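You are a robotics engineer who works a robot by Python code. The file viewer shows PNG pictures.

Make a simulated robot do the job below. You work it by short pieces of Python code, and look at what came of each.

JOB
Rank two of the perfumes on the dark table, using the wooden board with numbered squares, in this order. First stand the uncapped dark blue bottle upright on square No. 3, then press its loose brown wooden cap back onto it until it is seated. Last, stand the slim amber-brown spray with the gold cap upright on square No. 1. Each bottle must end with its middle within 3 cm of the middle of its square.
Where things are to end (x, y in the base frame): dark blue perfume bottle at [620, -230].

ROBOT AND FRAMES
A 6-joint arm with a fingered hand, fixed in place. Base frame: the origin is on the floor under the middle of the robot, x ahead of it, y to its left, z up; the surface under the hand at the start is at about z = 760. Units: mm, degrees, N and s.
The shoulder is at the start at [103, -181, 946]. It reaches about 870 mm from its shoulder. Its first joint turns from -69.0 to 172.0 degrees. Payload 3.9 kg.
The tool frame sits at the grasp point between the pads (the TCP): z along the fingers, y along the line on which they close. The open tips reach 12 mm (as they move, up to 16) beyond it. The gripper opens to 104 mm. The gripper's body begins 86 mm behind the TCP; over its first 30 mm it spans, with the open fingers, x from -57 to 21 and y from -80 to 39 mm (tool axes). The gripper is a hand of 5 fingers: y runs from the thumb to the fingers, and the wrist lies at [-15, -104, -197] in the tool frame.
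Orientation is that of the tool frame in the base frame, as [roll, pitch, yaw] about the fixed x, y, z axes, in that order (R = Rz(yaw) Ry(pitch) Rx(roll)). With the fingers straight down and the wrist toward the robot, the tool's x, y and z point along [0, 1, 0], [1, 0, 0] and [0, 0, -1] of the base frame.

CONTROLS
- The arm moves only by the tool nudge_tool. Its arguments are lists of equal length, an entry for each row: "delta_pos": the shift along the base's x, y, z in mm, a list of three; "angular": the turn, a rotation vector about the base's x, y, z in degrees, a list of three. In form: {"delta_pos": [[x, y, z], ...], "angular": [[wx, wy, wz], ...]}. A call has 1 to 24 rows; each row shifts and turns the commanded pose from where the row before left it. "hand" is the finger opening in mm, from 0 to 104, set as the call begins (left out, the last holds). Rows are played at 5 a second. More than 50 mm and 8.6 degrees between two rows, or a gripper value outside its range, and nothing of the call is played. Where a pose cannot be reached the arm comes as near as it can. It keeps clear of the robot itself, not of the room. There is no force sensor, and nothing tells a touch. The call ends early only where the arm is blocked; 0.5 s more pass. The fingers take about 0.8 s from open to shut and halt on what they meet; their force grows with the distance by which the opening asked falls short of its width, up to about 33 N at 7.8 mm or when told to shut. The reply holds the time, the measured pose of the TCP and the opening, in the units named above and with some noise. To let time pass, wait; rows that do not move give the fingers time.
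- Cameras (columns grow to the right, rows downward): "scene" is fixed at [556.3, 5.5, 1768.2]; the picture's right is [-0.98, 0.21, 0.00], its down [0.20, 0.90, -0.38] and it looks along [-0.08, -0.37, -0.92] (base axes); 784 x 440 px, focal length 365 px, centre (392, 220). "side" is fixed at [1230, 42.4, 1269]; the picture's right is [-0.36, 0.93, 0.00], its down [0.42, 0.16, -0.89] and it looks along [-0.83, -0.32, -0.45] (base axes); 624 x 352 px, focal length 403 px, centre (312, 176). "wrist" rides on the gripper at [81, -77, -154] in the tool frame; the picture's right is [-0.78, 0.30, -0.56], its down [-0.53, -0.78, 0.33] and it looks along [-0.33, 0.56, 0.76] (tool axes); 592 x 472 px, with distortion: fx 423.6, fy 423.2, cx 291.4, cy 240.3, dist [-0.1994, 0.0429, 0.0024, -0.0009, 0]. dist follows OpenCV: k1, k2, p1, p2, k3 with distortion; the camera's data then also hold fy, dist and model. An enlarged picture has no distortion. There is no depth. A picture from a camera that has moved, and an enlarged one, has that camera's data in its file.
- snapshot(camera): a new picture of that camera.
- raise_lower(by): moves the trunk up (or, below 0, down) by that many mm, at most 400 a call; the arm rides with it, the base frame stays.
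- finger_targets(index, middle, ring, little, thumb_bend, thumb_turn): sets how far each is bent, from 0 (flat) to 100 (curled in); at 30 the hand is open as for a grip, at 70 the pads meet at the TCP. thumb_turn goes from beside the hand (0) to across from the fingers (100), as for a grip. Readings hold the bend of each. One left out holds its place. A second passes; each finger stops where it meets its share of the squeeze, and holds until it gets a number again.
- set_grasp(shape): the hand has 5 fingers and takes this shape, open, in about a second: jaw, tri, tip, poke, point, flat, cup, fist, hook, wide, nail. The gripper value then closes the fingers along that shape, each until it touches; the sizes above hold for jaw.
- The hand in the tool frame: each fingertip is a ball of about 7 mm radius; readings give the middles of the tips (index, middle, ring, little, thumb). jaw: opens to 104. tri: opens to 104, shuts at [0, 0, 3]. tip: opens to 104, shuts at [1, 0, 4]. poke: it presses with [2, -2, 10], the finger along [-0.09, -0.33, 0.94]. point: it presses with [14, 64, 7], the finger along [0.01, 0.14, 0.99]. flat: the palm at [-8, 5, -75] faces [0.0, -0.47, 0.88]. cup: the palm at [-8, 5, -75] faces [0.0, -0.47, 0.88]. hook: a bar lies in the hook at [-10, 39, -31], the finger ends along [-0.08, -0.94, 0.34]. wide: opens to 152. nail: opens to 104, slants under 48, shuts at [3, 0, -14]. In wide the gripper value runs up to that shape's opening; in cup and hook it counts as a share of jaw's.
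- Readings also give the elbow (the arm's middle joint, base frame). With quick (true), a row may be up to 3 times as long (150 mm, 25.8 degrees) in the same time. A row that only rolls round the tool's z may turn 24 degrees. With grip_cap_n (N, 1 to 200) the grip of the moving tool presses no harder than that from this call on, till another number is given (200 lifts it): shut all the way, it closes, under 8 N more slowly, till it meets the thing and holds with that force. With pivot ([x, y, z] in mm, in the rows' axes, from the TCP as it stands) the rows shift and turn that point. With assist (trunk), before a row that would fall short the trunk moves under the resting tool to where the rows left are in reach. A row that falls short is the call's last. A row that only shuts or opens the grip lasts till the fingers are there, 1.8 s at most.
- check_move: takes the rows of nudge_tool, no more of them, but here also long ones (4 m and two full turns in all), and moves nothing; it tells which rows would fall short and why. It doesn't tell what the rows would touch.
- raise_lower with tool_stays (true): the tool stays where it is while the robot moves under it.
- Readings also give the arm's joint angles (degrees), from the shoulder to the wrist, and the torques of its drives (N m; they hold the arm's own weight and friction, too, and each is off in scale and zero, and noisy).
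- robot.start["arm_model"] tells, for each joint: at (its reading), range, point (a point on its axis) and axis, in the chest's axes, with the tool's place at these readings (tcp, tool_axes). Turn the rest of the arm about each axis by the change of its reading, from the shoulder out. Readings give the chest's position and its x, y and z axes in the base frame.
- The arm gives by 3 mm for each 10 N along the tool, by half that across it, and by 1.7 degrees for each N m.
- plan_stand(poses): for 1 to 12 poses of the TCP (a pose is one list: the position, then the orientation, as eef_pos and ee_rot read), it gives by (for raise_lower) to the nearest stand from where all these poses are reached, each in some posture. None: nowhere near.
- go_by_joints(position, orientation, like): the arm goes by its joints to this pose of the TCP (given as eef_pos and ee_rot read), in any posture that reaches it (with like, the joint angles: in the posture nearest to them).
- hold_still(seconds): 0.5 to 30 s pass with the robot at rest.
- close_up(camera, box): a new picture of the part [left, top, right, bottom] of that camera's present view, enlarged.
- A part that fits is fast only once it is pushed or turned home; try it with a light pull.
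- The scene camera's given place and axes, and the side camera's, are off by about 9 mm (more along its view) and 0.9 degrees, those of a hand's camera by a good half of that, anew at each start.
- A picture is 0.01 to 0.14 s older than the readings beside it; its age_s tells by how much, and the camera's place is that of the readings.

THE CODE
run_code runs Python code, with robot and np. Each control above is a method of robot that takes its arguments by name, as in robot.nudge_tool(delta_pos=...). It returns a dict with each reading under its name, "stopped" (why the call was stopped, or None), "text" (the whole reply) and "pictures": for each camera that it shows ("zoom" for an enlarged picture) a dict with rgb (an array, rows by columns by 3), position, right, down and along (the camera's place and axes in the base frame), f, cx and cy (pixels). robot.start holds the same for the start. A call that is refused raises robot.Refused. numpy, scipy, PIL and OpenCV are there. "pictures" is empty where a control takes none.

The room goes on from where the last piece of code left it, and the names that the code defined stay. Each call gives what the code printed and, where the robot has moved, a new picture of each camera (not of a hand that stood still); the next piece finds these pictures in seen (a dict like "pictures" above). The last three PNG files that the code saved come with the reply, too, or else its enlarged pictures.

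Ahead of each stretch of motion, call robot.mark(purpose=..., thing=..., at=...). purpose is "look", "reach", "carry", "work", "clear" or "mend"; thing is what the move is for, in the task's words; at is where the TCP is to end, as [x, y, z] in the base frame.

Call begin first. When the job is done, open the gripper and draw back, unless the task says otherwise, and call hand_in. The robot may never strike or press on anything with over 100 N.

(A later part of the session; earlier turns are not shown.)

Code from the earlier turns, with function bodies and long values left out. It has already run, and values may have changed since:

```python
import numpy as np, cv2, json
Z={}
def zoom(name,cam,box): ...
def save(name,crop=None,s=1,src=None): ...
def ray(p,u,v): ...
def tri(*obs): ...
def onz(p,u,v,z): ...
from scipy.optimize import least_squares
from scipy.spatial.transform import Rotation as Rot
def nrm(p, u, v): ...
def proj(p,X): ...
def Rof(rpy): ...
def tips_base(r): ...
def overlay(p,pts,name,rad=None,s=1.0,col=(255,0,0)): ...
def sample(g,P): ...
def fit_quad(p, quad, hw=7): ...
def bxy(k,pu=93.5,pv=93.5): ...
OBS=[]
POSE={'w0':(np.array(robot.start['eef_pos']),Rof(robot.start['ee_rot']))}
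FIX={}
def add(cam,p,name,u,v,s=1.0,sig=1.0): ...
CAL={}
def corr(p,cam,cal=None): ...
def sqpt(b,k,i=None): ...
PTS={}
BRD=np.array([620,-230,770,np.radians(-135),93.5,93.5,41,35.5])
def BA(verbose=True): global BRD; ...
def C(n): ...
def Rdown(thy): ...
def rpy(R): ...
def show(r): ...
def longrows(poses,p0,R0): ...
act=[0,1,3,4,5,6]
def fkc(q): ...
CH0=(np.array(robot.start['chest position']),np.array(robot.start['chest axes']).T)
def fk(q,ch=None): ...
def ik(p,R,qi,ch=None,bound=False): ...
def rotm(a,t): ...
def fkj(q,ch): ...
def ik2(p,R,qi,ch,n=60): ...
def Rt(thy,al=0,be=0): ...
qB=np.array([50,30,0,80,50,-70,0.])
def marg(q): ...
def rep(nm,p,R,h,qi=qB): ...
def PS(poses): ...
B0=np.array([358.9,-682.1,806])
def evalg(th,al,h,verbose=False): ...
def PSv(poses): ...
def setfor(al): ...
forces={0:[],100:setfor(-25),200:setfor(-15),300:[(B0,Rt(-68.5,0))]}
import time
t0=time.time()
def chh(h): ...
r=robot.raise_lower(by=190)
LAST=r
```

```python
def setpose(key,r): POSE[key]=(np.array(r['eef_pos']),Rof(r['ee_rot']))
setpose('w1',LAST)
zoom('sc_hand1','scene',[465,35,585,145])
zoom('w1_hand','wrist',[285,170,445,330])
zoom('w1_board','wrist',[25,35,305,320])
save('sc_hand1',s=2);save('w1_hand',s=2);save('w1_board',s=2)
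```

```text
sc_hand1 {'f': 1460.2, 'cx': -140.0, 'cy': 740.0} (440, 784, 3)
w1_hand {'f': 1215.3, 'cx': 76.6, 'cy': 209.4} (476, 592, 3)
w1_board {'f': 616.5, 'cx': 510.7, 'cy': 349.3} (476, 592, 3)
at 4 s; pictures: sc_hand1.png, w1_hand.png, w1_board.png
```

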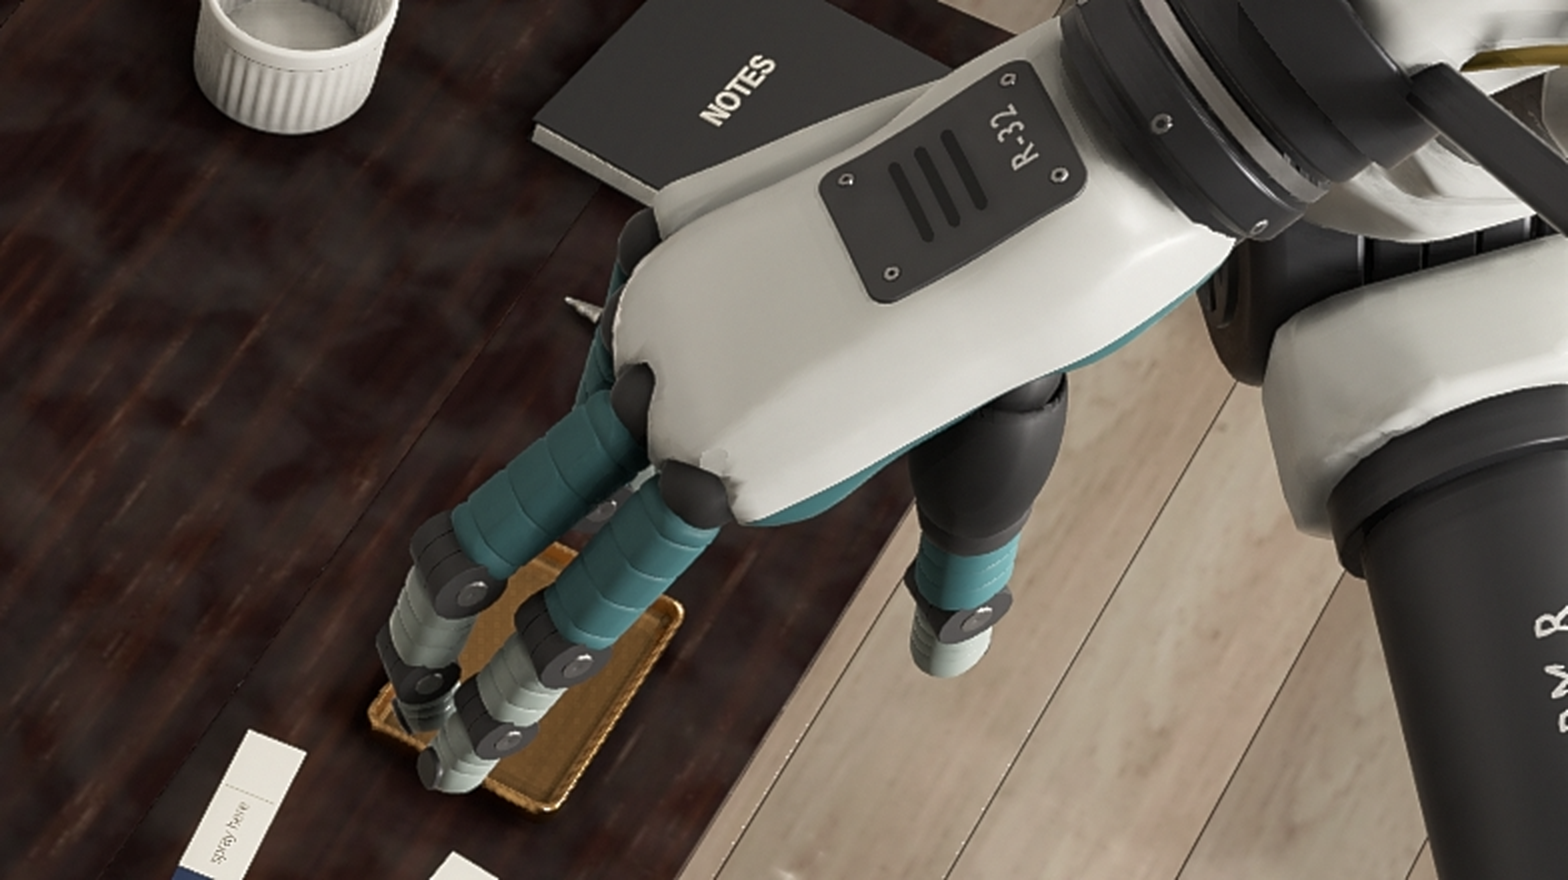

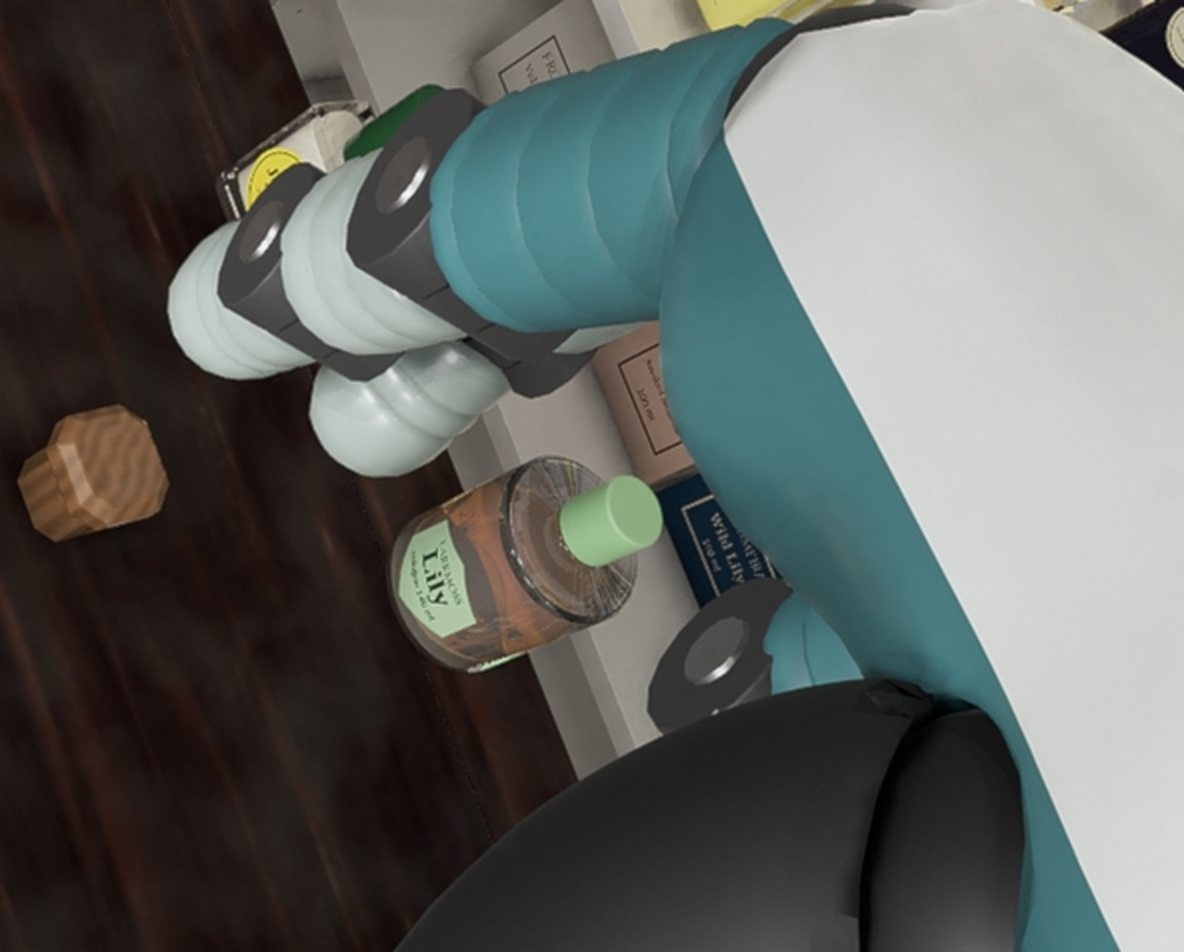

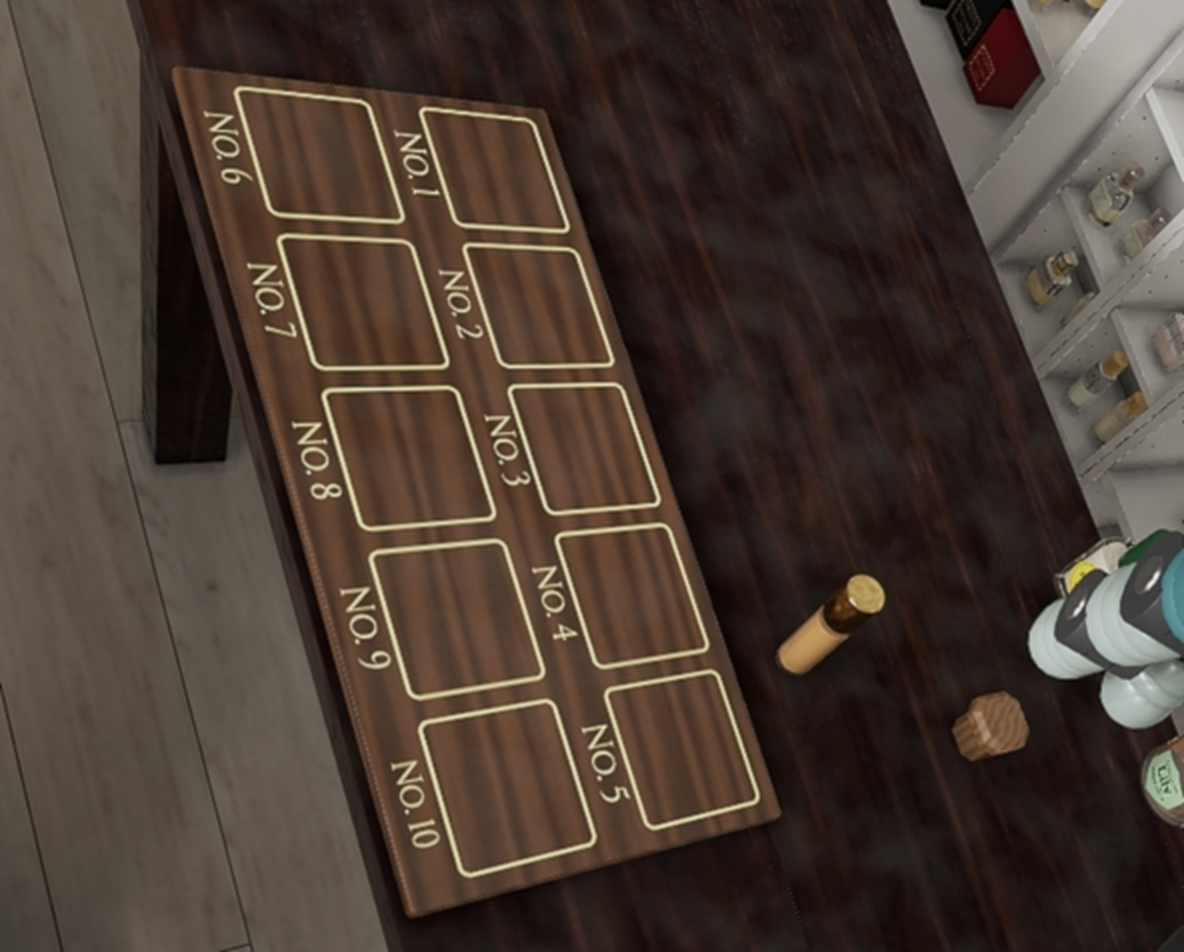

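```python
def add_board(key,zname,ks,hw=3.5,camkey=None):
    p=Z[zname];cam=camkey or key
    if cam not in CAL: CAL[cam]=np.zeros(6)
    q=corr(p,cam)
    for k in ks:
        quad=np.array([proj(q,sqpt(BRD,k,i)) for i in range(4)])
        q2=fit_quad(p,quad,hw)
        print(k,(q2-quad).mean(0).round(1),end='; ')
        for i in range(4): add(cam,p,('sq',k,i),*q2[i],1,0.4)
add_board('w1','w1_board',range(1,11))
add('w1',Z['w1_board'],'amb_top',865,593,2,1)
add('w1',Z['w1_hand'],'cap_top',114,462,2,2.5)
T1=tips_base(LAST)
for i in (0,1,4): FIX['t1_%d'%i]=(T1[i],1.2)
add('scene',Z['sc_hand1'],'t1_0',453,762,2,4);add('scene',Z['sc_hand1'],'t1_4',948,641,2,4)
add('w1',Z['w1_hand'],'t1_0',241,305,2,5);add('w1',Z['w1_hand'],'t1_1',382,406,2,5)
BA()
def totool(X,key): p,R=POSE[key];return (R.T@(np.array(X)-p)).round(1)
a=corr(Z['sc_hand1'],'scene');b=corr(Z['w1_hand'],'w1')
for n,u,v in (('ringPIP',(600,505),(716,650)),('idxPIP',(577,664),(405,172)),('idxDIP',(507,740),(262,232))):
    X,e=tri((a,*np.array(u)/2),(b,*np.array(v)/2));print(n,totool(X,'w1'),e)
```

```text
1 [-1.2  1.5]; 2 [-1.1  1.6]; 3 [-1.1  1.6]; 4 [-1.   1.7]; 5 [-0.9  1.8]; 6 [-1.3  1.6]; 7 [-1.3  1.8]; 8 [-1.2  1.8]; 9 [-1.2  1.9]; 10 [-1.1  2. ]; cost 20.806768621496566 488
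scene [-1.   -0.46 -6.28  0.82  0.22 -0.7 ]
side [ 0.38 -6.12  1.25 -0.07  0.    0.49]
wrist [ 2.8  -4.44 -7.4   0.16 -0.44  0.47]
w0 [-0.37 -0.25  0.08 -0.02 -0.09  0.02]
w1 [0.42 0.27 0.02 0.04 0.04 0.02]
board [ 615.21 -231.46  773.89   -2.35   93.82   94.88   40.42   33.34] -134.90840997825717 [1.48 1.37 1.46 0.   0.35 0.36 0.16 0.13]
1bA [ 279.7 -468.   761.7] [0.9 0.9 1.6]
1bB [ 260.1 -450.9  761.8] [0.9 0.9 1.6]
1mA [ 258.3 -492.3  762.8] [1.  1.  1.6]
1mB [ 238.8 -475.7  762.5] [1.  0.9 1.6]
3bA [ 340.  -544.2  761.9] [1.1 1.1 1.6]
3bB [ 322.4 -524.9  762. ] [1.  1.  1.6]
3mA [ 315.7 -566.1  762.5] [1.3 1.3 1.7]
3mB [ 298.9 -547.   763.2] [1.3 1.2 1.7]
3wA [ 258.7 -617.6  762.2] [1.3 1.3 1.6]
3wB [ 241.1 -598.3  762.2] [1.2 1.3 1.6]
4bA [ 239.8 -624.   762. ] [1.5 1.5 1.7]
4bB [ 219.6 -607.8  762.2] [1.5 1.4 1.7]
4mA [ 219.6 -649.7  762.6] [1.6 1.6 1.7]
4mB [ 198.8 -634.7  762. ] [1.6 1.5 1.7]
4wA [ 172.1 -710.9  762. ] [1.8 1.8 1.7]
4wB [ 151.6 -694.6  762.2] [1.8 1.8 1.7]
amb_top [ 575.7 -398.1  862.7] [1.3 1.2 1.3]
blue_top [ 359.1 -681.9  852.2] [1.5 1.7 1.5]
cap_top [ 600.7 -528.5  799.4] [1.6 1.6 1.7]
ringPIP [-22.9  25.2 -34.7] [0.6, 0.6]
idxPIP [ 17.3  44.4 -36.7] [0.3, 0.3]
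idxDIP [ 16.   52.4 -12.2] [0.2, 0.2]
at 4 s; pictures: none, as the robot has not moved
```

```python
def chest(r): return (np.array(r['chest position']),np.array(r['chest axes']).T)
CH=chest(LAST)
print(fkj(np.array(LAST['joint angles']),CH)[0],LAST['eef_pos'])
def rep2(nm,p,R,qi=qB,ch=None):
    q,e,pts,sv=ik2(p,R,qi,ch or CH,100)
    print(f'{nm:30s}',q[act].round(0),'err %.0f'%e,'marg %.0f'%marg(q),'sv %.0f'%sv,'elb',pts[3].round(0),'wr',pts[5].round(0));return q
BC=np.array([359.2,-682.0,0])
GP=np.array([0.5,0,3.5])  # centre of the three tips in the tool frame
qs=np.array([32,49,0,74,4,-87,49.])
for al in (-12,-15,-18):
    R=Rt(-68.5,al);G=BC+[0,0,814]-R@GP
    print(al,G.round(1))
    for d in ([0,0,0],[7,3,25],[15,6,50],[30,12,75],[50,30,100],[70,50,110]):
        rep2(str(d),G+d,R,qs)
```

```text
[ 254.26423635 -356.26666111 1251.92229107] [256.9, -358.3, 1250.2]
-12 [ 359.4 -681.9  817.5]
[0, 0, 0]                      [ -3.  67.  88.  29. -78.  70.] err 0 marg 37 sv 29 elb [  45. -488. 1033.] wr [ 346. -575. 1014.]
[7, 3, 25]                     [ -2.  70.  90.  31. -80.  70.] err 0 marg 35 sv 22 elb [  49. -494. 1048.] wr [ 353. -572. 1039.]
[15, 6, 50]                    [  1.  71.  91.  32. -84.  69.] err 0 marg 31 sv 20 elb [  56. -496. 1055.] wr [ 361. -569. 1064.]
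[30, 12, 75]                   [ 12.  66.  89.  27. -91.  62.] err 0 marg 24 sv 28 elb [  78. -484. 1031.] wr [ 376. -563. 1089.]
[50, 30, 100]                  [ 23.  58.  88.  19. -98.  54.] err 0 marg 17 sv 39 elb [ 113. -464. 1006.] wr [ 396. -545. 1114.]
[70, 50, 110]                  [  30.   51.   87.   11. -102.   49.] err 0 marg 13 sv 50 elb [ 148. -440.  988.] wr [ 416. -525. 1124.]
-15 [ 359.6 -681.8  817.5]
[0, 0, 0]                      [  3.  62.  86.  23. -83.  64.] err 0 marg 32 sv 37 elb [  57. -476. 1009.] wr [ 355. -571. 1012.]
[7, 3, 25]                     [  5.  64.  87.  25. -86.  63.] err 0 marg 29 sv 33 elb [  62. -480. 1019.] wr [ 362. -568. 1037.]
[15, 6, 50]                    [  9.  65.  88.  25. -89.  61.] err 0 marg 26 sv 31 elb [  71. -481. 1023.] wr [ 370. -565. 1062.]
[30, 12, 75]                   [ 17.  61.  87.  21. -94.  55.] err 0 marg 21 sv 37 elb [  95. -471. 1010.] wr [ 385. -559. 1087.]
[50, 30, 100]                  [  26.   55.   86.   13. -100.   49.] err 0 marg 15 sv 45 elb [ 130. -452.  994.] wr [ 405. -541. 1112.]
[70, 50, 110]                  [  33.   48.   84.    6. -104.   45.] err 0 marg 11 sv 55 elb [ 163. -429.  982.] wr [ 425. -521. 1122.]
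-18 [ 359.8 -681.8  817.5]
[0, 0, 0]                      [  8.  58.  83.  18. -86.  59.] err 0 marg 29 sv 43 elb [  70. -465.  991.] wr [ 365. -567. 1010.]
[7, 3, 25]                     [ 10.  60.  85.  19. -89.  57.] err 0 marg 26 sv 40 elb [  77. -468.  999.] wr [ 372. -565. 1035.]
[15, 6, 50]                    [ 14.  60.  86.  19. -93.  55.] err 0 marg 22 sv 39 elb [  87. -469. 1003.] wr [ 380. -562. 1060.]
[30, 12, 75]                   [ 21.  57.  84.  15. -97.  50.] err 0 marg 18 sv 43 elb [ 112. -459.  996.] wr [ 395. -556. 1085.]
[50, 30, 100]                  [  30.   51.   83.    8. -102.   45.] err 0 marg 13 sv 50 elb [ 145. -441.  987.] wr [ 415. -537. 1110.]
[70, 50, 110]                  [  36.   46.   81.    1. -104.   41.] err 0 marg 11 sv 59 elb [ 176. -419.  978.] wr [ 435. -518. 1120.]
at 4 s; pictures: none, as the robot has not moved
```

```python
RB=Rt(-68.5,-15);GB=BC+[0,0,814]-RB@GP
PRE=GB+[38,16,95]
qpre=rep2('pre',PRE,RB,qs)
qc=np.array(LAST['joint angles'])
for s in np.linspace(0,1,11):
    p,R,pts,_=fkj(qc+(qpre-qc)*s,CH);print(round(s,1),p.round(0),'z',R[:,2].round(2),'elb',pts[3].round(0),'wr',pts[5].round(0))
```

```text
pre                            [ 22.  59.  86.  18. -98.  52.] err 0 marg 17 sv 39 elb [ 111. -466. 1007.] wr [ 393. -555. 1107.]
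0.0 [ 254. -356. 1252.] z [-0. -0. -1.] elb [  -7. -509. 1212.] wr [ 150. -371. 1449.]
0.1 [ 296. -382. 1258.] z [ 0.05  0.05 -1.  ] elb [  18. -512. 1205.] wr [ 182. -396. 1449.]
0.2 [ 337. -411. 1254.] z [ 0.08  0.08 -0.99] elb [  42. -513. 1193.] wr [ 215. -422. 1441.]
0.3 [ 374. -443. 1239.] z [ 0.11  0.11 -0.99] elb [  63. -513. 1178.] wr [ 249. -447. 1425.]
0.4 [ 407. -479. 1214.] z [ 0.12  0.12 -0.99] elb [  81. -511. 1159.] wr [ 282. -471. 1400.]
0.5 [ 432. -515. 1179.] z [ 0.12  0.11 -0.99] elb [  96. -508. 1137.] wr [ 313. -493. 1367.]
0.6 [ 447. -551. 1134.] z [ 0.09  0.09 -0.99] elb [ 108. -503. 1113.] wr [ 340. -512. 1327.]
0.7 [ 452. -586. 1082.] z [ 0.04  0.06 -1.  ] elb [ 115. -496. 1088.] wr [ 363. -529. 1280.]
0.8 [ 446. -617. 1026.] z [-0.03  0.01 -1.  ] elb [ 118. -487. 1061.] wr [ 380. -542. 1226.]
0.9 [ 427. -644.  969.] z [-0.12 -0.04 -0.99] elb [ 117. -477. 1034.] wr [ 390. -550. 1169.]
1.0 [ 398. -666.  913.] z [-0.24 -0.09 -0.97] elb [ 111. -466. 1007.] wr [ 393. -555. 1107.]
at 4 s; pictures: none, as the robot has not moved
```

```python
robot.mark(purpose='reach',thing='dark blue bottle',at=GB.round(0).tolist())
r=robot.go_by_joints(position=PRE.round(1).tolist(),orientation=rpy(RB).round(2).tolist(),like=qpre.round(1).tolist());show(r)
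LAST=r;CMD=(PRE.copy(),RB.copy());print(PRE,rpy(RB))
```

```text
{'stopped': None, 'time_s': 7.8, 'eef_pos': [396.7, -665.9, 911.8], 'ee_rot': [-179.6, 15.1, 21.5], 'finger_gap': 102.1, 'shape': 'tri', 'bend': [31.0, 30.0, 95.0, 96.0, 30.0, 97.0], 'fingertips': [[9.7, 58.3, 3.1], [-8.3, 58.5, 4.8], [-24.8, -7.0, -55.6], [-36.5, -8.2, -61.2], [-0.1, -60.1, 1.7]], 'joint angles': [21.2, 59.8, 0.0, 87.7, 19.3, -98.5, 53.0], 'joint torques': [9.67, 14.57, 0.0, 3.87, -1.32, 0.11, 0.05], 'elbow': [110.8, -470.0, 1010.5], 'trunk travel left (down, up)': [-271.0, 186.0], 'chest position': [-3.8, -4.9, 1165.0]}
[ 397.59347707 -665.84500526  912.51014991] [180.   15.   21.5]
at 8 s; pictures: scene, wrist, side
```

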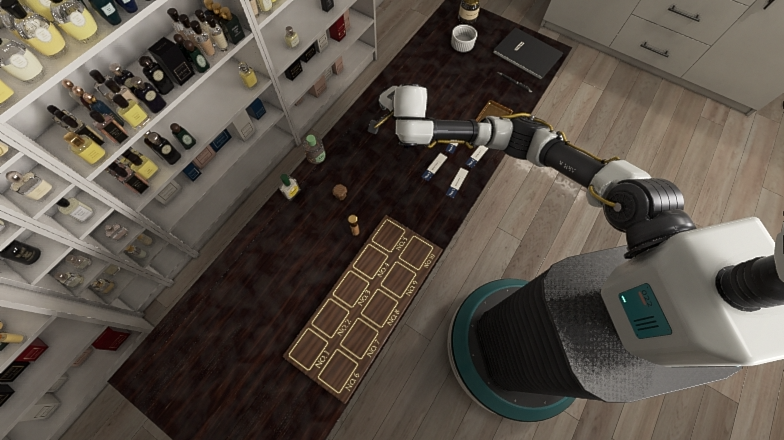

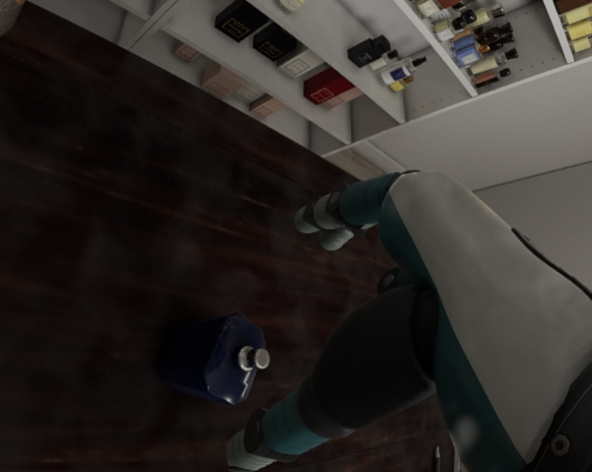

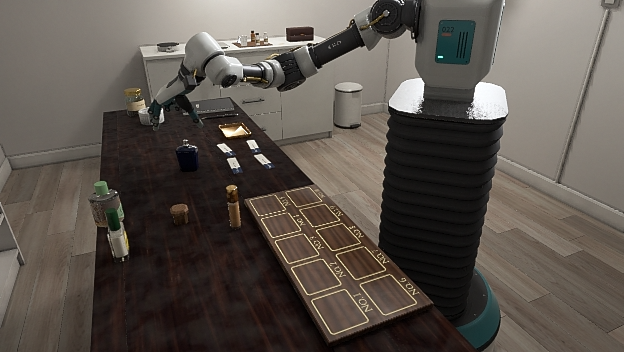

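```python
setpose('w2',LAST);CAL['w2']=np.zeros(6)
zoom('w2_blue','wrist',[150,290,300,420]);zoom('sd_hand2','side',[135,75,235,180])
def bright(p,g=0.6):
    q=dict(p);q['rgb']=(255*(p['rgb']/255.)**g).astype(np.uint8);return q
def octa(c,th,a,b,ch,z):
    e1=np.array([np.cos(np.radians(th)),np.sin(np.radians(th))]);e2=np.array([-e1[1],e1[0]])
    L=[(a,b-ch),(a-ch,b),(-a+ch,b),(-a,b-ch),(-a,-b+ch),(-a+ch,-b),(a-ch,-b),(a,-b+ch)]
    return [np.array([*(np.array(c[:2])+u*e1+v*e2),z]) for u,v in L]
pts=octa(BC,21.5,19.6,28,8.6,826.9)+[PTS['blue_top']]
overlay(bright(corr(Z['w2_blue'],'w2')),pts,'o1',None,2)
T2=tips_base(LAST)
overlay(bright(corr(Z['sd_hand2'],'side')),T2,'o2',7,2.5)
print(proj(corr(Z['w2_blue'],'w2'),PTS['blue_top'])*2)
```

```text
w2_blue {'f': 1433.0, 'cx': 534.3, 'cy': -168.6} (476, 592, 3)
sd_hand2 {'f': 1350.4, 'cx': 737.8, 'cy': 338.6} (352, 624, 3)
[876.43537924 504.16494141]
at 8 s; pictures: o1.png, o2.png
```

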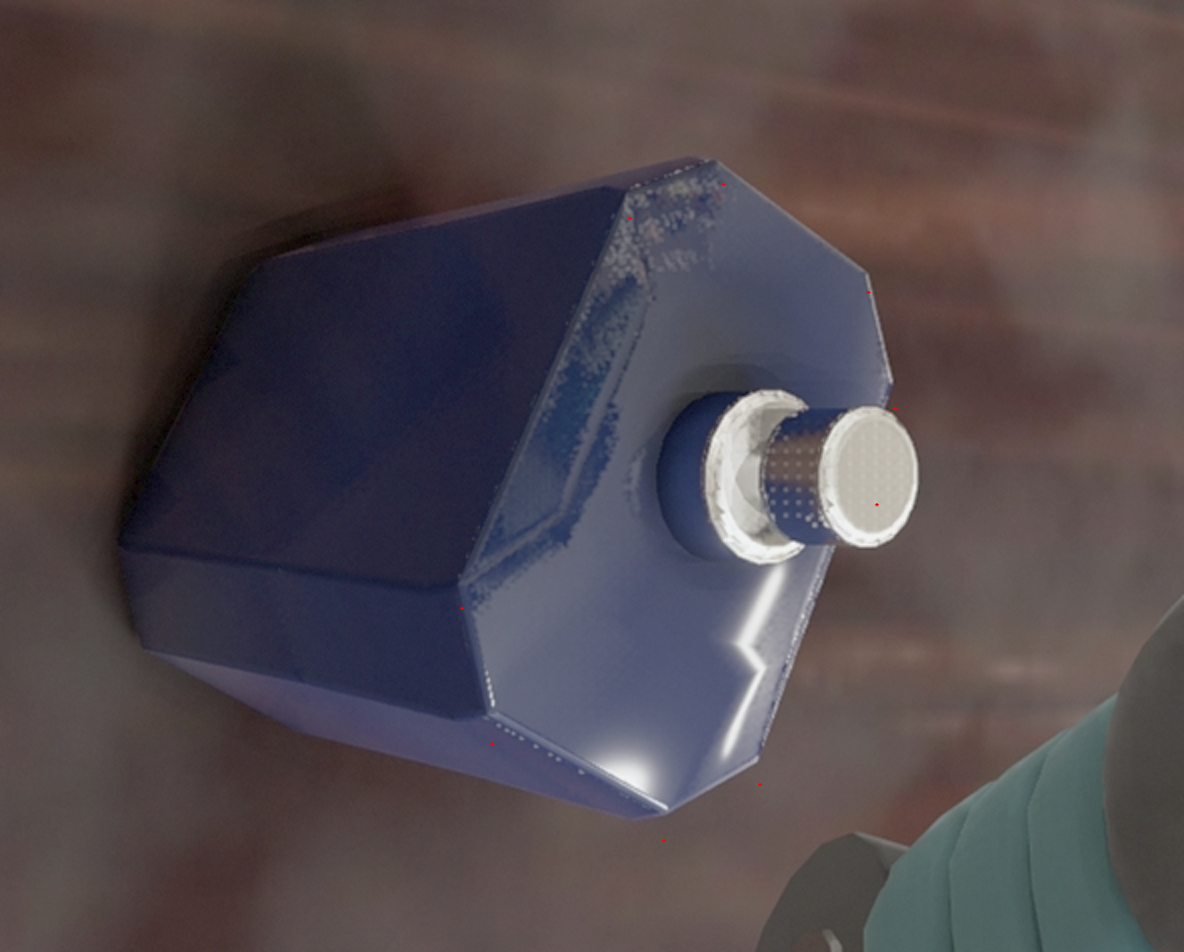

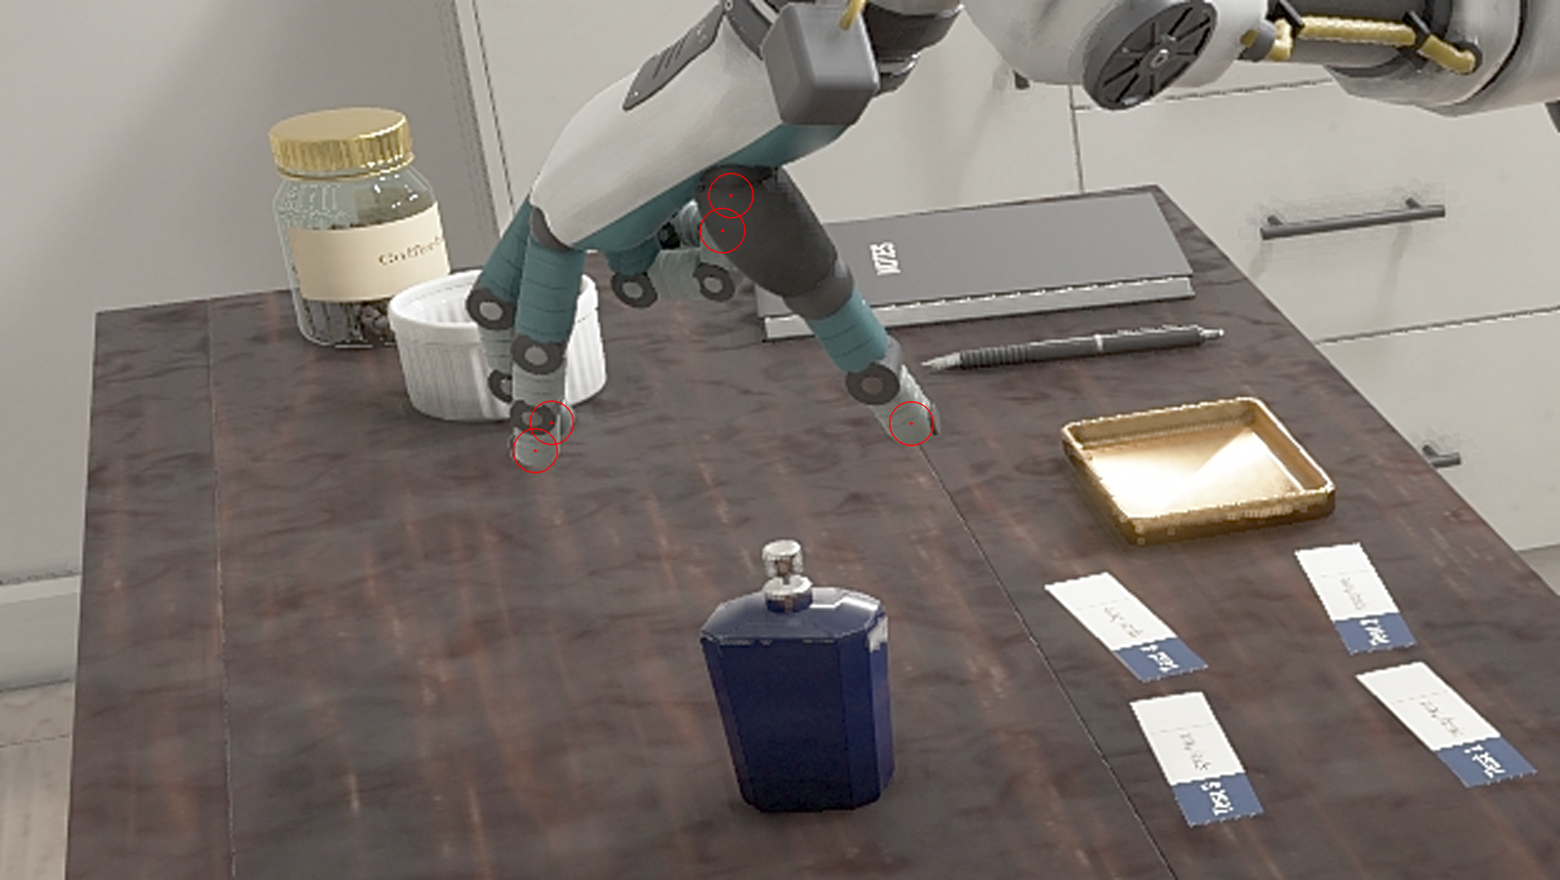

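```python
def corr(p,cam,cal=None):
    cal=CAL if cal is None else cal
    q=dict(p);B=np.array([p['right'],p['down'],p['along']],float).T
    u,_,vt=np.linalg.svd(B);B=u@vt
    c=cal[cam if cam in('scene','side') else 'wrist']
    B2=B@cv2.Rodrigues(np.radians(c[3:]))[0];pos=p['position']+B@c[:3]
    if cam not in('scene','side') and cam in cal:
        e=cal[cam];E=cv2.Rodrigues(np.radians(e[3:]))[0];t=POSE[cam][0]
        B2=E@B2;pos=t+e[:3]+E@(pos-t)
    q['position']=pos;q['right'],q['down'],q['along']=B2.T
    return q
def tpose(key,cal=None):
    cal=CAL if cal is None else cal
    e=cal.get(key,np.zeros(6));p,R=POSE[key];return p+e[:3],cv2.Rodrigues(np.radians(e[3:]))[0]@R
# names 'T:<pt>@<pose>' are points fixed in the tool frame
def BA(verbose=True,only=None):
    global BRD
    cams=['scene','side','wrist']+sorted(POSE)
    base=lambda n:n.split('@')[0]
    names=sorted({base(o[2]) for o in OBS if not isinstance(o[2],tuple)})
    x0=[CAL.get(c,np.zeros(6)) for c in cams]
    for n in names:
        if n not in PTS: PTS[n]=FIX[n][0] if n in FIX else tri(*[(corr(o[1],o[0]),o[3],o[4]) for o in OBS if o[2]==n])[0]
    x0=np.concatenate(x0+[BRD]+[PTS[n] for n in names])
    nc=len(cams)*6
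    groups={}
    for j,o in enumerate(OBS): groups.setdefault((o[0],id(o[1])),[]).append(o)
    def unpack(x):
        return {c:x[6*i:6*i+6] for i,c in enumerate(cams)},x[nc:nc+8],{n:x[nc+8+3*i:nc+11+3*i] for i,n in enumerate(names)}
    def res(x,detail=False):
        cal,b,P=unpack(x);r=[];D=[];TP={k:tpose(k,cal) for k in POSE}
        SQ={(k,i):sqpt(b,k,i) for k in range(1,11) for i in range(4)}
        for (cam,_),os in groups.items():
            q=corr(os[0][1],cam,cal);Xs=[]
            for o in os:
                if isinstance(o[2],tuple): X=SQ[o[2][1:]]
                elif '@' in o[2]:
                    n,k=o[2].split('@');X=TP[k][0]+TP[k][1]@P[n]
                else: X=P[o[2]]
                Xs.append(X)
            c=(np.array(Xs)-q['position'])@np.array([q['right'],q['down'],q['along']]).T
            uv=c[:,:2]/c[:,2:]*q['f']+[q['cx'],q['cy']]
            e=(uv-np.array([o[3:5] for o in os]))/np.array([o[5] for o in os])[:,None];r+=list(e.ravel())
            if detail: D+=[(cam,o[2],ee) for o,ee in zip(os,e)]
        if detail: return D
        for c in cams:
            sg={'scene':[6,6,9,.55,.55,.55],'side':[6,6,9,.55,.55,.55],'wrist':[3.5,3.5,5,.35,.35,.35]}.get(c,[.6,.6,.6,.15,.15,.15])
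            r+=list(cal[c]/sg)
        for n in names:
            if n in FIX: r+=list((P[n]-FIX[n][0])/FIX[n][1])
        r+=[(b[0]-620)/4,(b[1]+230)/4]
        return np.array(r)
    s=least_squares(res,x0,loss='soft_l1',f_scale=2,x_scale='jac',max_nfev=25)
    cal,b,P=unpack(s.x);CAL.update(cal);PTS.update(P);BRD=b
    Cv=np.linalg.inv(s.jac.T@s.jac);sg=np.sqrt(np.diag(Cv));_,sb,sP=unpack(sg)
    if verbose:
        print('cost',round(s.cost,1),len(s.fun))
        for c in cams: print(c,cal[c].round(2))
        print('board',b.round(2),np.degrees(b[3]).round(2))
        for n in names:
            if not n.startswith('t') and not n[0].isdigit() or n=='3bA': print(n,P[n].round(1),sP[n].round(1))
        for cam,n,e in res(s.x,True):
            if np.abs(e).max()>2.5: print('big',cam,n,e.round(1))
for k in POSE: CAL[k]=np.zeros(6)
add('w2',Z['w2_blue'],'blue_top',869,476,2,1.5)
for n,u,v,wv in [('bs1',(279,162),(222,142),(626,192)),('bs2',(362,264),(345,139),(458,582)),('bs3',(407,270),(376,131),(490,712)),('bs0',(287,124),(205,132),(715,160)),('bs4',(476,236),(390,102),(667,810))]:
    add('scene',Z['sc_blue'],n,*u,1,2.5);add('side',Z['sd_blue'],n,*v,1,2.5);add('w2',Z['w2_blue'],n,*wv,2,2)
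PTS.update({'T:ringPIP':np.array([-22.9,25.2,-34.7]),'T:idxPIP':np.array([17.3,44.4,-36.7]),'T:idxDIP':np.array([16,52.4,-12.2]),'T:thIP':np.array([8,-48,-10.])})
for n,u,v,sd_ in (('ringPIP',(600,505),(716,650),(633,289)),('idxPIP',(577,664),(405,172),(537,355)),('idxDIP',(507,740),(262,232),(536,418))):
    add('scene',Z['sc_hand1'],'T:%s@w1'%n,*u,2,1.2);add('w1',Z['w1_hand'],'T:%s@w1'%n,*v,2,2);add('side',Z['sd_hand2'],'T:%s@w2'%n,*sd_,2.5,0.8)
add('scene',Z['sc_hand1'],'T:thIP@w1',980,614,2,1.2);add('w0',Z['w0_strip'],'T:thIP@w0',510,550,2,8);add('side',Z['sd_hand2'],'T:thIP@w2',872,384,2.5,0.8)
for i in (0,4): FIX['t2_%d'%i]=(T2[i],1.2)
add('side',Z['sd_hand2'],'t2_0',536,444,2.5,2);add('side',Z['sd_hand2'],'t2_4',909,422,2.5,2)
BA()
```

```text
cost 40.1 560
scene [-2.11  2.35 -7.28  0.95  0.29 -0.86]
side [ 3.36 -5.41  0.48 -0.06 -0.15  0.44]
wrist [ 3.04 -4.5  -8.72  0.08 -0.47  0.3 ]
w0 [-0.38 -0.21 -0.57  0.15  0.    0.03]
w1 [ 0.61  0.41  0.34  0.02 -0.15  0.02]
w2 [-0.11  0.08  0.38  0.12  0.12 -0.11]
board [ 614.89 -230.68  772.99   -2.35   94.     95.06   40.5    33.4 ] -134.76
3bA [ 339.8 -545.   761. ] [0.7 0.7 1. ]
T:idxDIP [ 15.6  52.4 -11.6] [0.8 0.8 1. ]
T:idxPIP [ 17.   44.5 -36.2] [0.8 0.8 0.9]
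T:ringPIP [-23.5  25.2 -34.2] [0.9 0.8 1. ]
T:thIP [ 10.7 -53.8 -20.8] [1.  0.7 1.1]
amb_top [ 575.9 -397.5  862. ] [1.  1.1 1. ]
blue_top [ 359.5 -683.2  851.2] [1.  1.  1.2]
bs0 [ 380.5 -705.   825.9] [1.  1.2 1.4]
bs1 [ 385.  -694.3  825.6] [1.  1.2 1.4]
bs2 [ 370.5 -657.5  826. ] [1.  1.  1.3]
bs3 [ 358.9 -653.6  825.1] [1.  0.9 1.3]
bs4 [ 338.6 -661.4  826.2] [1.  1.  1.3]
cap_top [ 601.  -528.2  798.6] [1.1 1.3 1.3]
big side T:ringPIP@w2 [2.6 0.2]
at 8 s; pictures: none, as the robot has not moved
```

```python
from scipy.interpolate import PchipInterpolator
def mkpath(wps,n,ease=(True,True),start=None):
    # wps: list of (p,R); smooth path from the commanded pose, n rows
    p0,R0=start or CMD
    Ps=[np.array(p0,float)]+[np.array(p,float) for p,_ in wps]
    Ws=[np.zeros(3)]+[Rot.from_matrix(R@R0.T).as_rotvec() for _,R in wps]
    d=[max(np.linalg.norm(Ps[i+1]-Ps[i]),np.degrees(np.linalg.norm(Ws[i+1]-Ws[i]))*5.8,1e-3) for i in range(len(wps))]
    s=np.r_[0,np.cumsum(d)];f=PchipInterpolator(s,np.c_[np.array(Ps),np.array(Ws)])
    t=(np.arange(n)+.5)/n;v=np.ones(n);k=0.3
    if ease[0]: v*=np.clip(t/k,0,1)**0.8
    if ease[1]: v*=np.clip((1-t)/k,0,1)**0.9
    u=np.cumsum(v)/v.sum()*s[-1]
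    return [(x[:3],Rot.from_rotvec(x[3:]).as_matrix()@R0) for x in f(u)]
def simpath(path,verbose=False):
    q=np.array(LAST['joint angles']);ch=chest(LAST);out=[]
    for p,R in path:
        qn,e,pts,sv=ik2(p,R,q,ch);out.append((e,marg(qn),sv,pts[3][2],np.abs(qn-q).max()));q=qn
        if verbose: print(p.round(0),q[act].round(0),np.round(out[-1]))
    o=np.array(out);rows=longrows(path,*CMD)
    print('err %.1f marg %.0f sv %.0f elbz %.0f dq %.0f'%(o[:,0].max(),o[:,1].min(),o[:,2].min(),o[:,3].min(),o[:,4].max()),'maxstep %.1f mm %.1f deg'%(np.linalg.norm(rows['delta_pos'],axis=1).max(),np.linalg.norm(rows['angular'],axis=1).max()))
def chk(path):
    simpath(path);t=robot.check_move(**longrows(path,*CMD))['text'];print(t.split('\n')[0]);return 'would fall short' not in t
def go(path,**kw):
    global CMD,LAST
    r=robot.nudge_tool(**longrows(path,*CMD),**kw)
    CMD=(np.array(path[-1][0],float),path[-1][1]);LAST=r
    e=np.array(r['eef_pos'])-CMD[0];w=np.degrees(Rot.from_matrix(Rof(r['ee_rot'])@CMD[1].T).as_rotvec())
    print('t',r['time_s'],'stopped',r['stopped'],'pos',r['eef_pos'],'err',e.round(1),w.round(2),'gap',r['finger_gap'],'bend',r['bend'])
    print(' tips',[r['fingertips'][i] for i in (0,1,4)],'q',r['joint angles'],'tau',r['joint torques'],'chest',r['chest position'])
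    extra=[l for l in r['text'].split('\n') if ':' not in l[:32]]
    if extra: print(' ',extra)
    return r
BC=np.array([359.6,-683.2,0]);GB=BC+[0,0,813]-RB@GP
path=mkpath([(GB+[10,4,35],RB),(GB,RB)],7)
if chk(path): r=go(path,hand=80)
```

```text
err 0.0 marg 18 sv 31 elbz 1009 dq 5 maxstep 20.6 mm 0.0 deg
every row is in reach
t 9.8 stopped None pos [362.3, -681.7, 817.5] err [2.3 1.3 1. ] [ 0.32  0.23 -0.1 ] gap 78.8 bend [39.0, 39.0, 95.0, 96.0, 40.0, 99.0]
 tips [[9.5, 46.2, 4.5], [-8.5, 46.7, 3.9], [0.5, -47.7, 2.6]] q [3.2, 62.8, 0.0, 86.3, 23.4, -83.5, 63.9] tau [8.03, 15.73, -0.11, 2.85, -1.31, -0.02, 0.0] chest [-4.1, -5.0, 1165.0]
  ["joints allow a turn about the tool's z of: [70.0, -10.0]"]
at 10 s; pictures: scene, wrist, side
```

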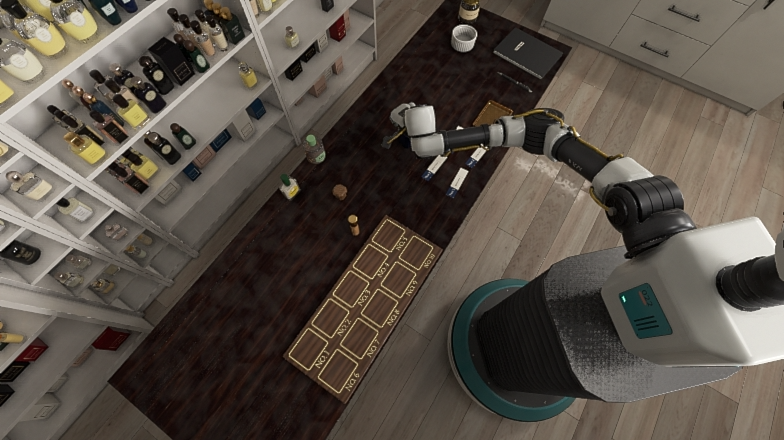

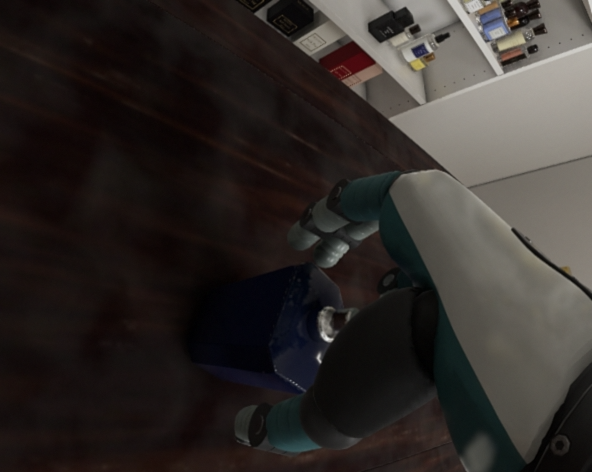

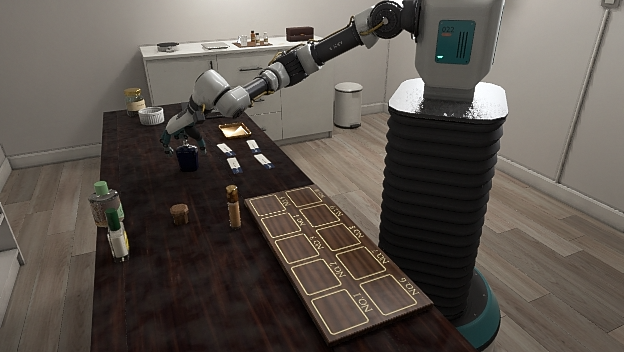

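```python
s=robot.snapshot(camera='wrist');print(s.keys());print(s['text'][:600])
zoom('w3_blue','wrist',[170,200,390,460]);zoom('sd_hand3','side',[150,105,230,178])
print(Z['w3_blue']['position'])
setpose('w3',s if 'eef_pos' in s else LAST);CAL['w3']=np.zeros(6)
pts=octa(BC,21.5,19.6,28,8.6,825.8)+[PTS['blue_top']]
overlay(bright(corr(Z['w3_blue'],'w3')),pts,'o1',None,2)
overlay(bright(corr(Z['sd_hand3'],'side')),tips_base(LAST)[[0,1,4]],'o2',7,2.5)
```

```text
dict_keys(['stopped', 'text', 'taken', 'pictures'])
taken
w3_blue {'f': 727.2, 'cx': 317.1, 'cy': 70.7} (476, 592, 3)
sd_hand3 {'f': 1942.4, 'cx': 900.3, 'cy': 342.4} (352, 624, 3)
[ 446.1 -566.9  945.3]
at 10 s; pictures: o1.png, o2.png
```

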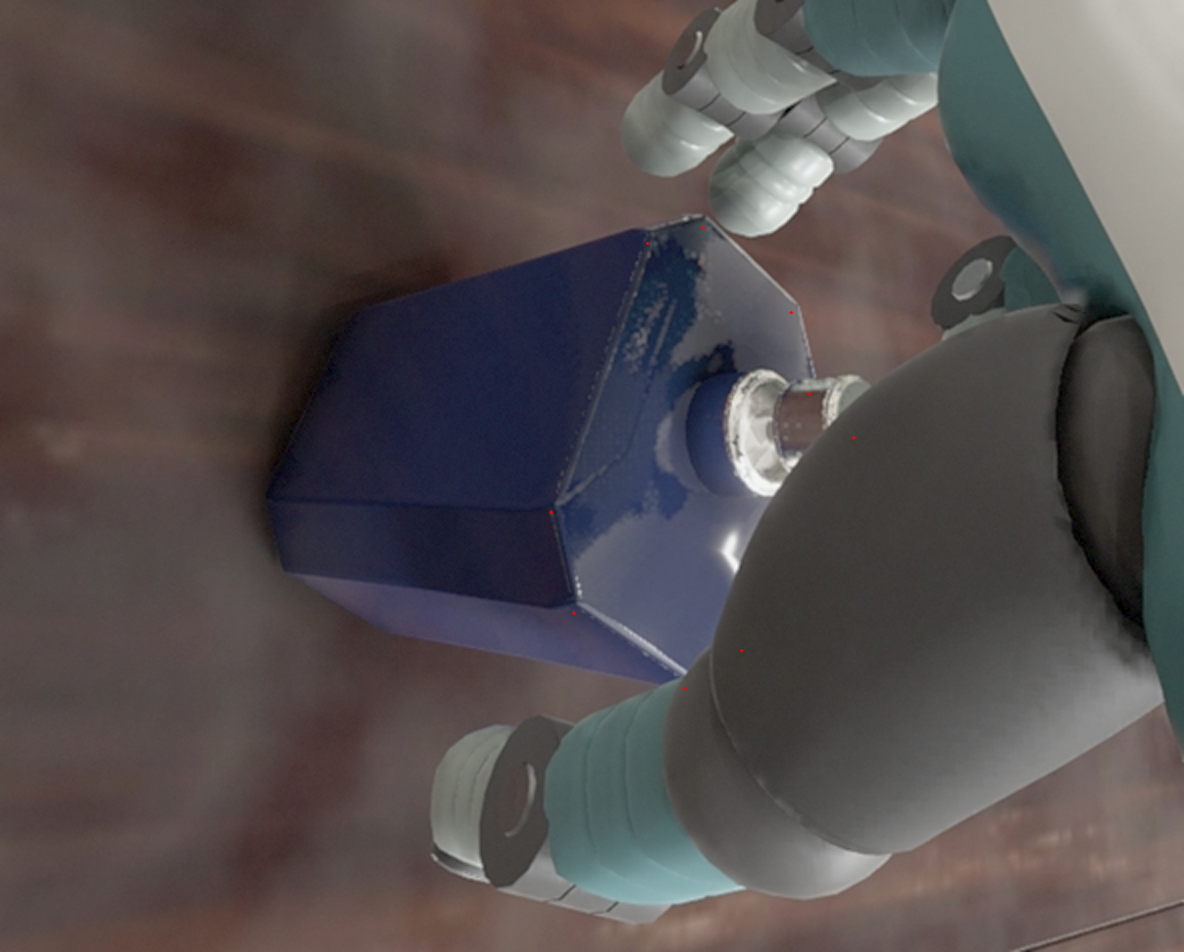

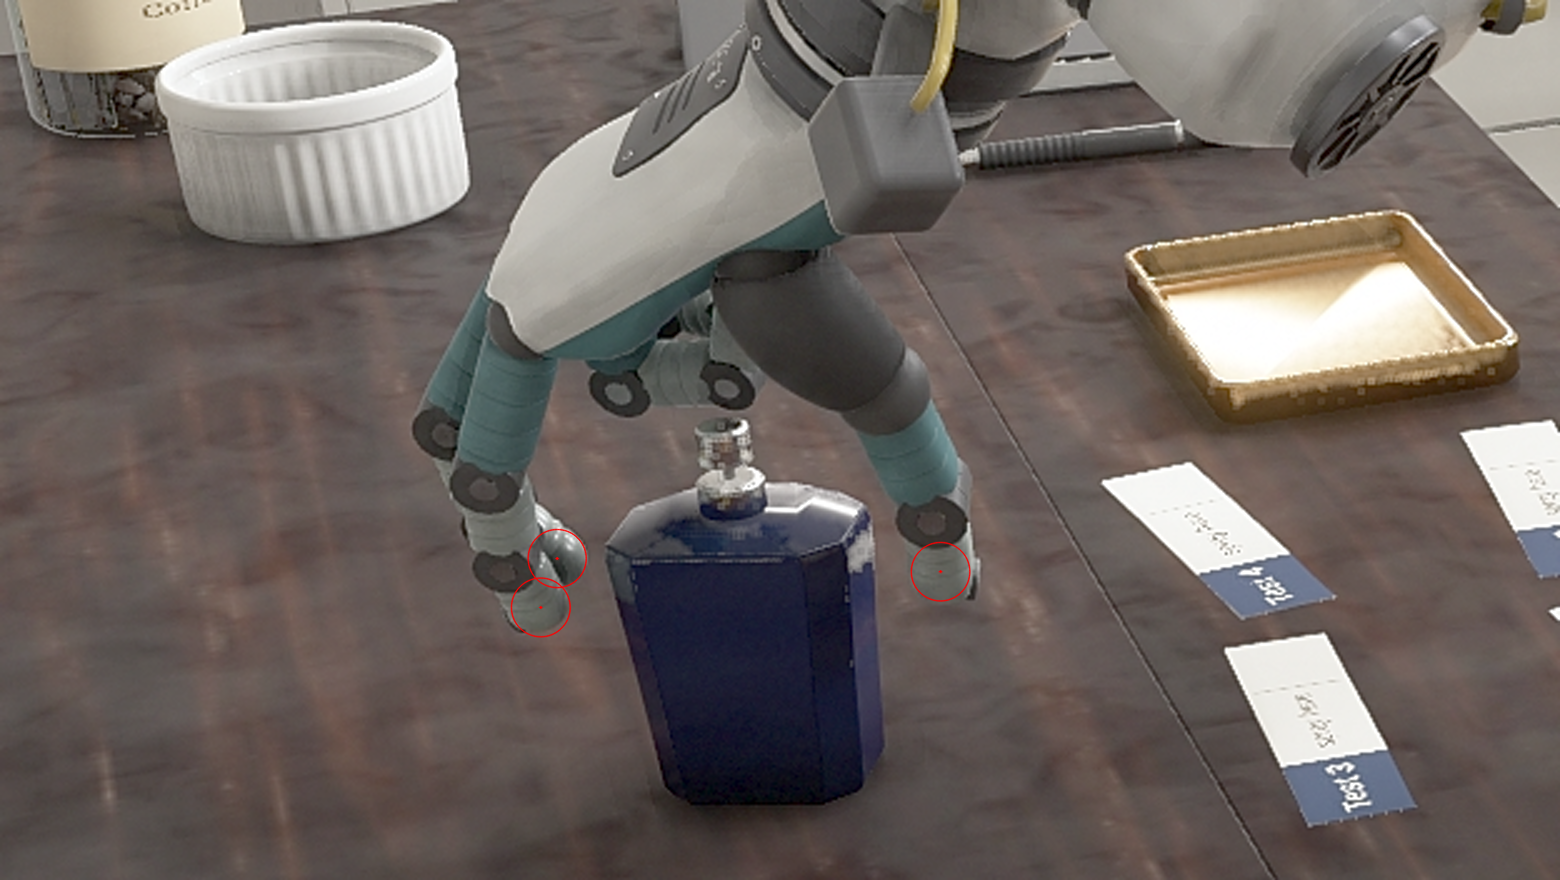

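```python
def camB(p):
    B=np.array([p['right'],p['down'],p['along']],float).T;u,_,vt=np.linalg.svd(B);return u@vt
ms=[]
for k,z in (('w0','w0_board'),('w1','w1_board'),('w2','w2_blue'),('w3','w3_blue')):
    p,R=POSE[k];t=R.T@(Z[z]['position']-p);B=R.T@camB(Z[z]);ms.append((t,B));print(k,t.round(2),np.degrees(Rot.from_matrix(B).as_rotvec()).round(2))
MT=np.mean([m[0] for m in ms[:3]],0);MB=Rot.from_matrix(np.array([m[1] for m in ms[:3]])).mean().as_matrix()
def pose_from(p):
    R=camB(p)@MB.T;return p['position']-R@MT,R
for i in range(4):
    s=robot.snapshot(camera='wrist')['pictures']['wrist'];p,R=pose_from(s);print(p.round(1),rpy(R).round(2))
print(CMD[0])
```

```text
w0 [  81.1   -75.88 -153.31] [-38.38  38.19 143.89]
w1 [  79.98  -78.29 -153.07] [-38.29  38.09 143.94]
w2 [  83.26  -77.74 -154.61] [-38.48  38.57 143.65]
w3 [  82.61  -77.18 -154.12] [-38.62  38.61 143.67]
[ 363.7 -682.2  818.3] [-179.87   15.23   21.55]
[ 363.7 -682.2  818.3] [-179.87   15.23   21.55]
[ 363.7 -682.2  818.3] [-179.87   15.23   21.55]
[ 363.7 -682.2  818.3] [-179.87   15.23   21.55]
[ 359.99347707 -683.04500526  816.51014991]
at 10 s; pictures: none, as the robot has not moved
```

```python
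r=go([(CMD[0]+[-3,-1.3,-1],RB)],hand=72)
r=go([CMD],hand=0,grip_cap_n=18)
```

```text
t 10.4 stopped None pos [360.0, -684.5, 816.3] err [ 3.  -0.2  0.8] [ 0.36  0.14 -0.1 ] gap 65.8 bend [45.0, 44.0, 95.0, 96.0, 45.0, 99.0]
 tips [[8.7, 40.5, 5.2], [-8.6, 40.7, 3.8], [0.1, -38.1, 2.8]] q [1.6, 64.0, 0.0, 86.6, 24.6, -82.5, 65.0] tau [7.65, 16.73, -0.16, 2.82, -1.28, -0.04, -0.02] chest [-4.2, -5.1, 1165.0]
  ["joints allow a turn about the tool's z of: [70.0, -10.0]"]
t 12.4 stopped None pos [358.7, -685.1, 814.4] err [ 1.7 -0.8 -1.1] [ 0.32  0.23 -0.1 ] gap 48.5 bend [52.0, 52.0, 99.0, 100.0, 51.0, 100.0]
 tips [[9.3, 30.9, 4.3], [-9.0, 30.6, 3.7], [-0.4, -35.1, 3.0]] q [1.7, 63.9, 0.0, 86.5, 24.5, -82.5, 64.9] tau [7.63, 16.67, -0.04, 2.82, -1.4, -0.02, 0.06] chest [-4.0, -5.3, 1164.9]
  ["joints allow a turn about the tool's z of: [70.0, -10.0]"]
at 12 s; pictures: scene, wrist, side
```

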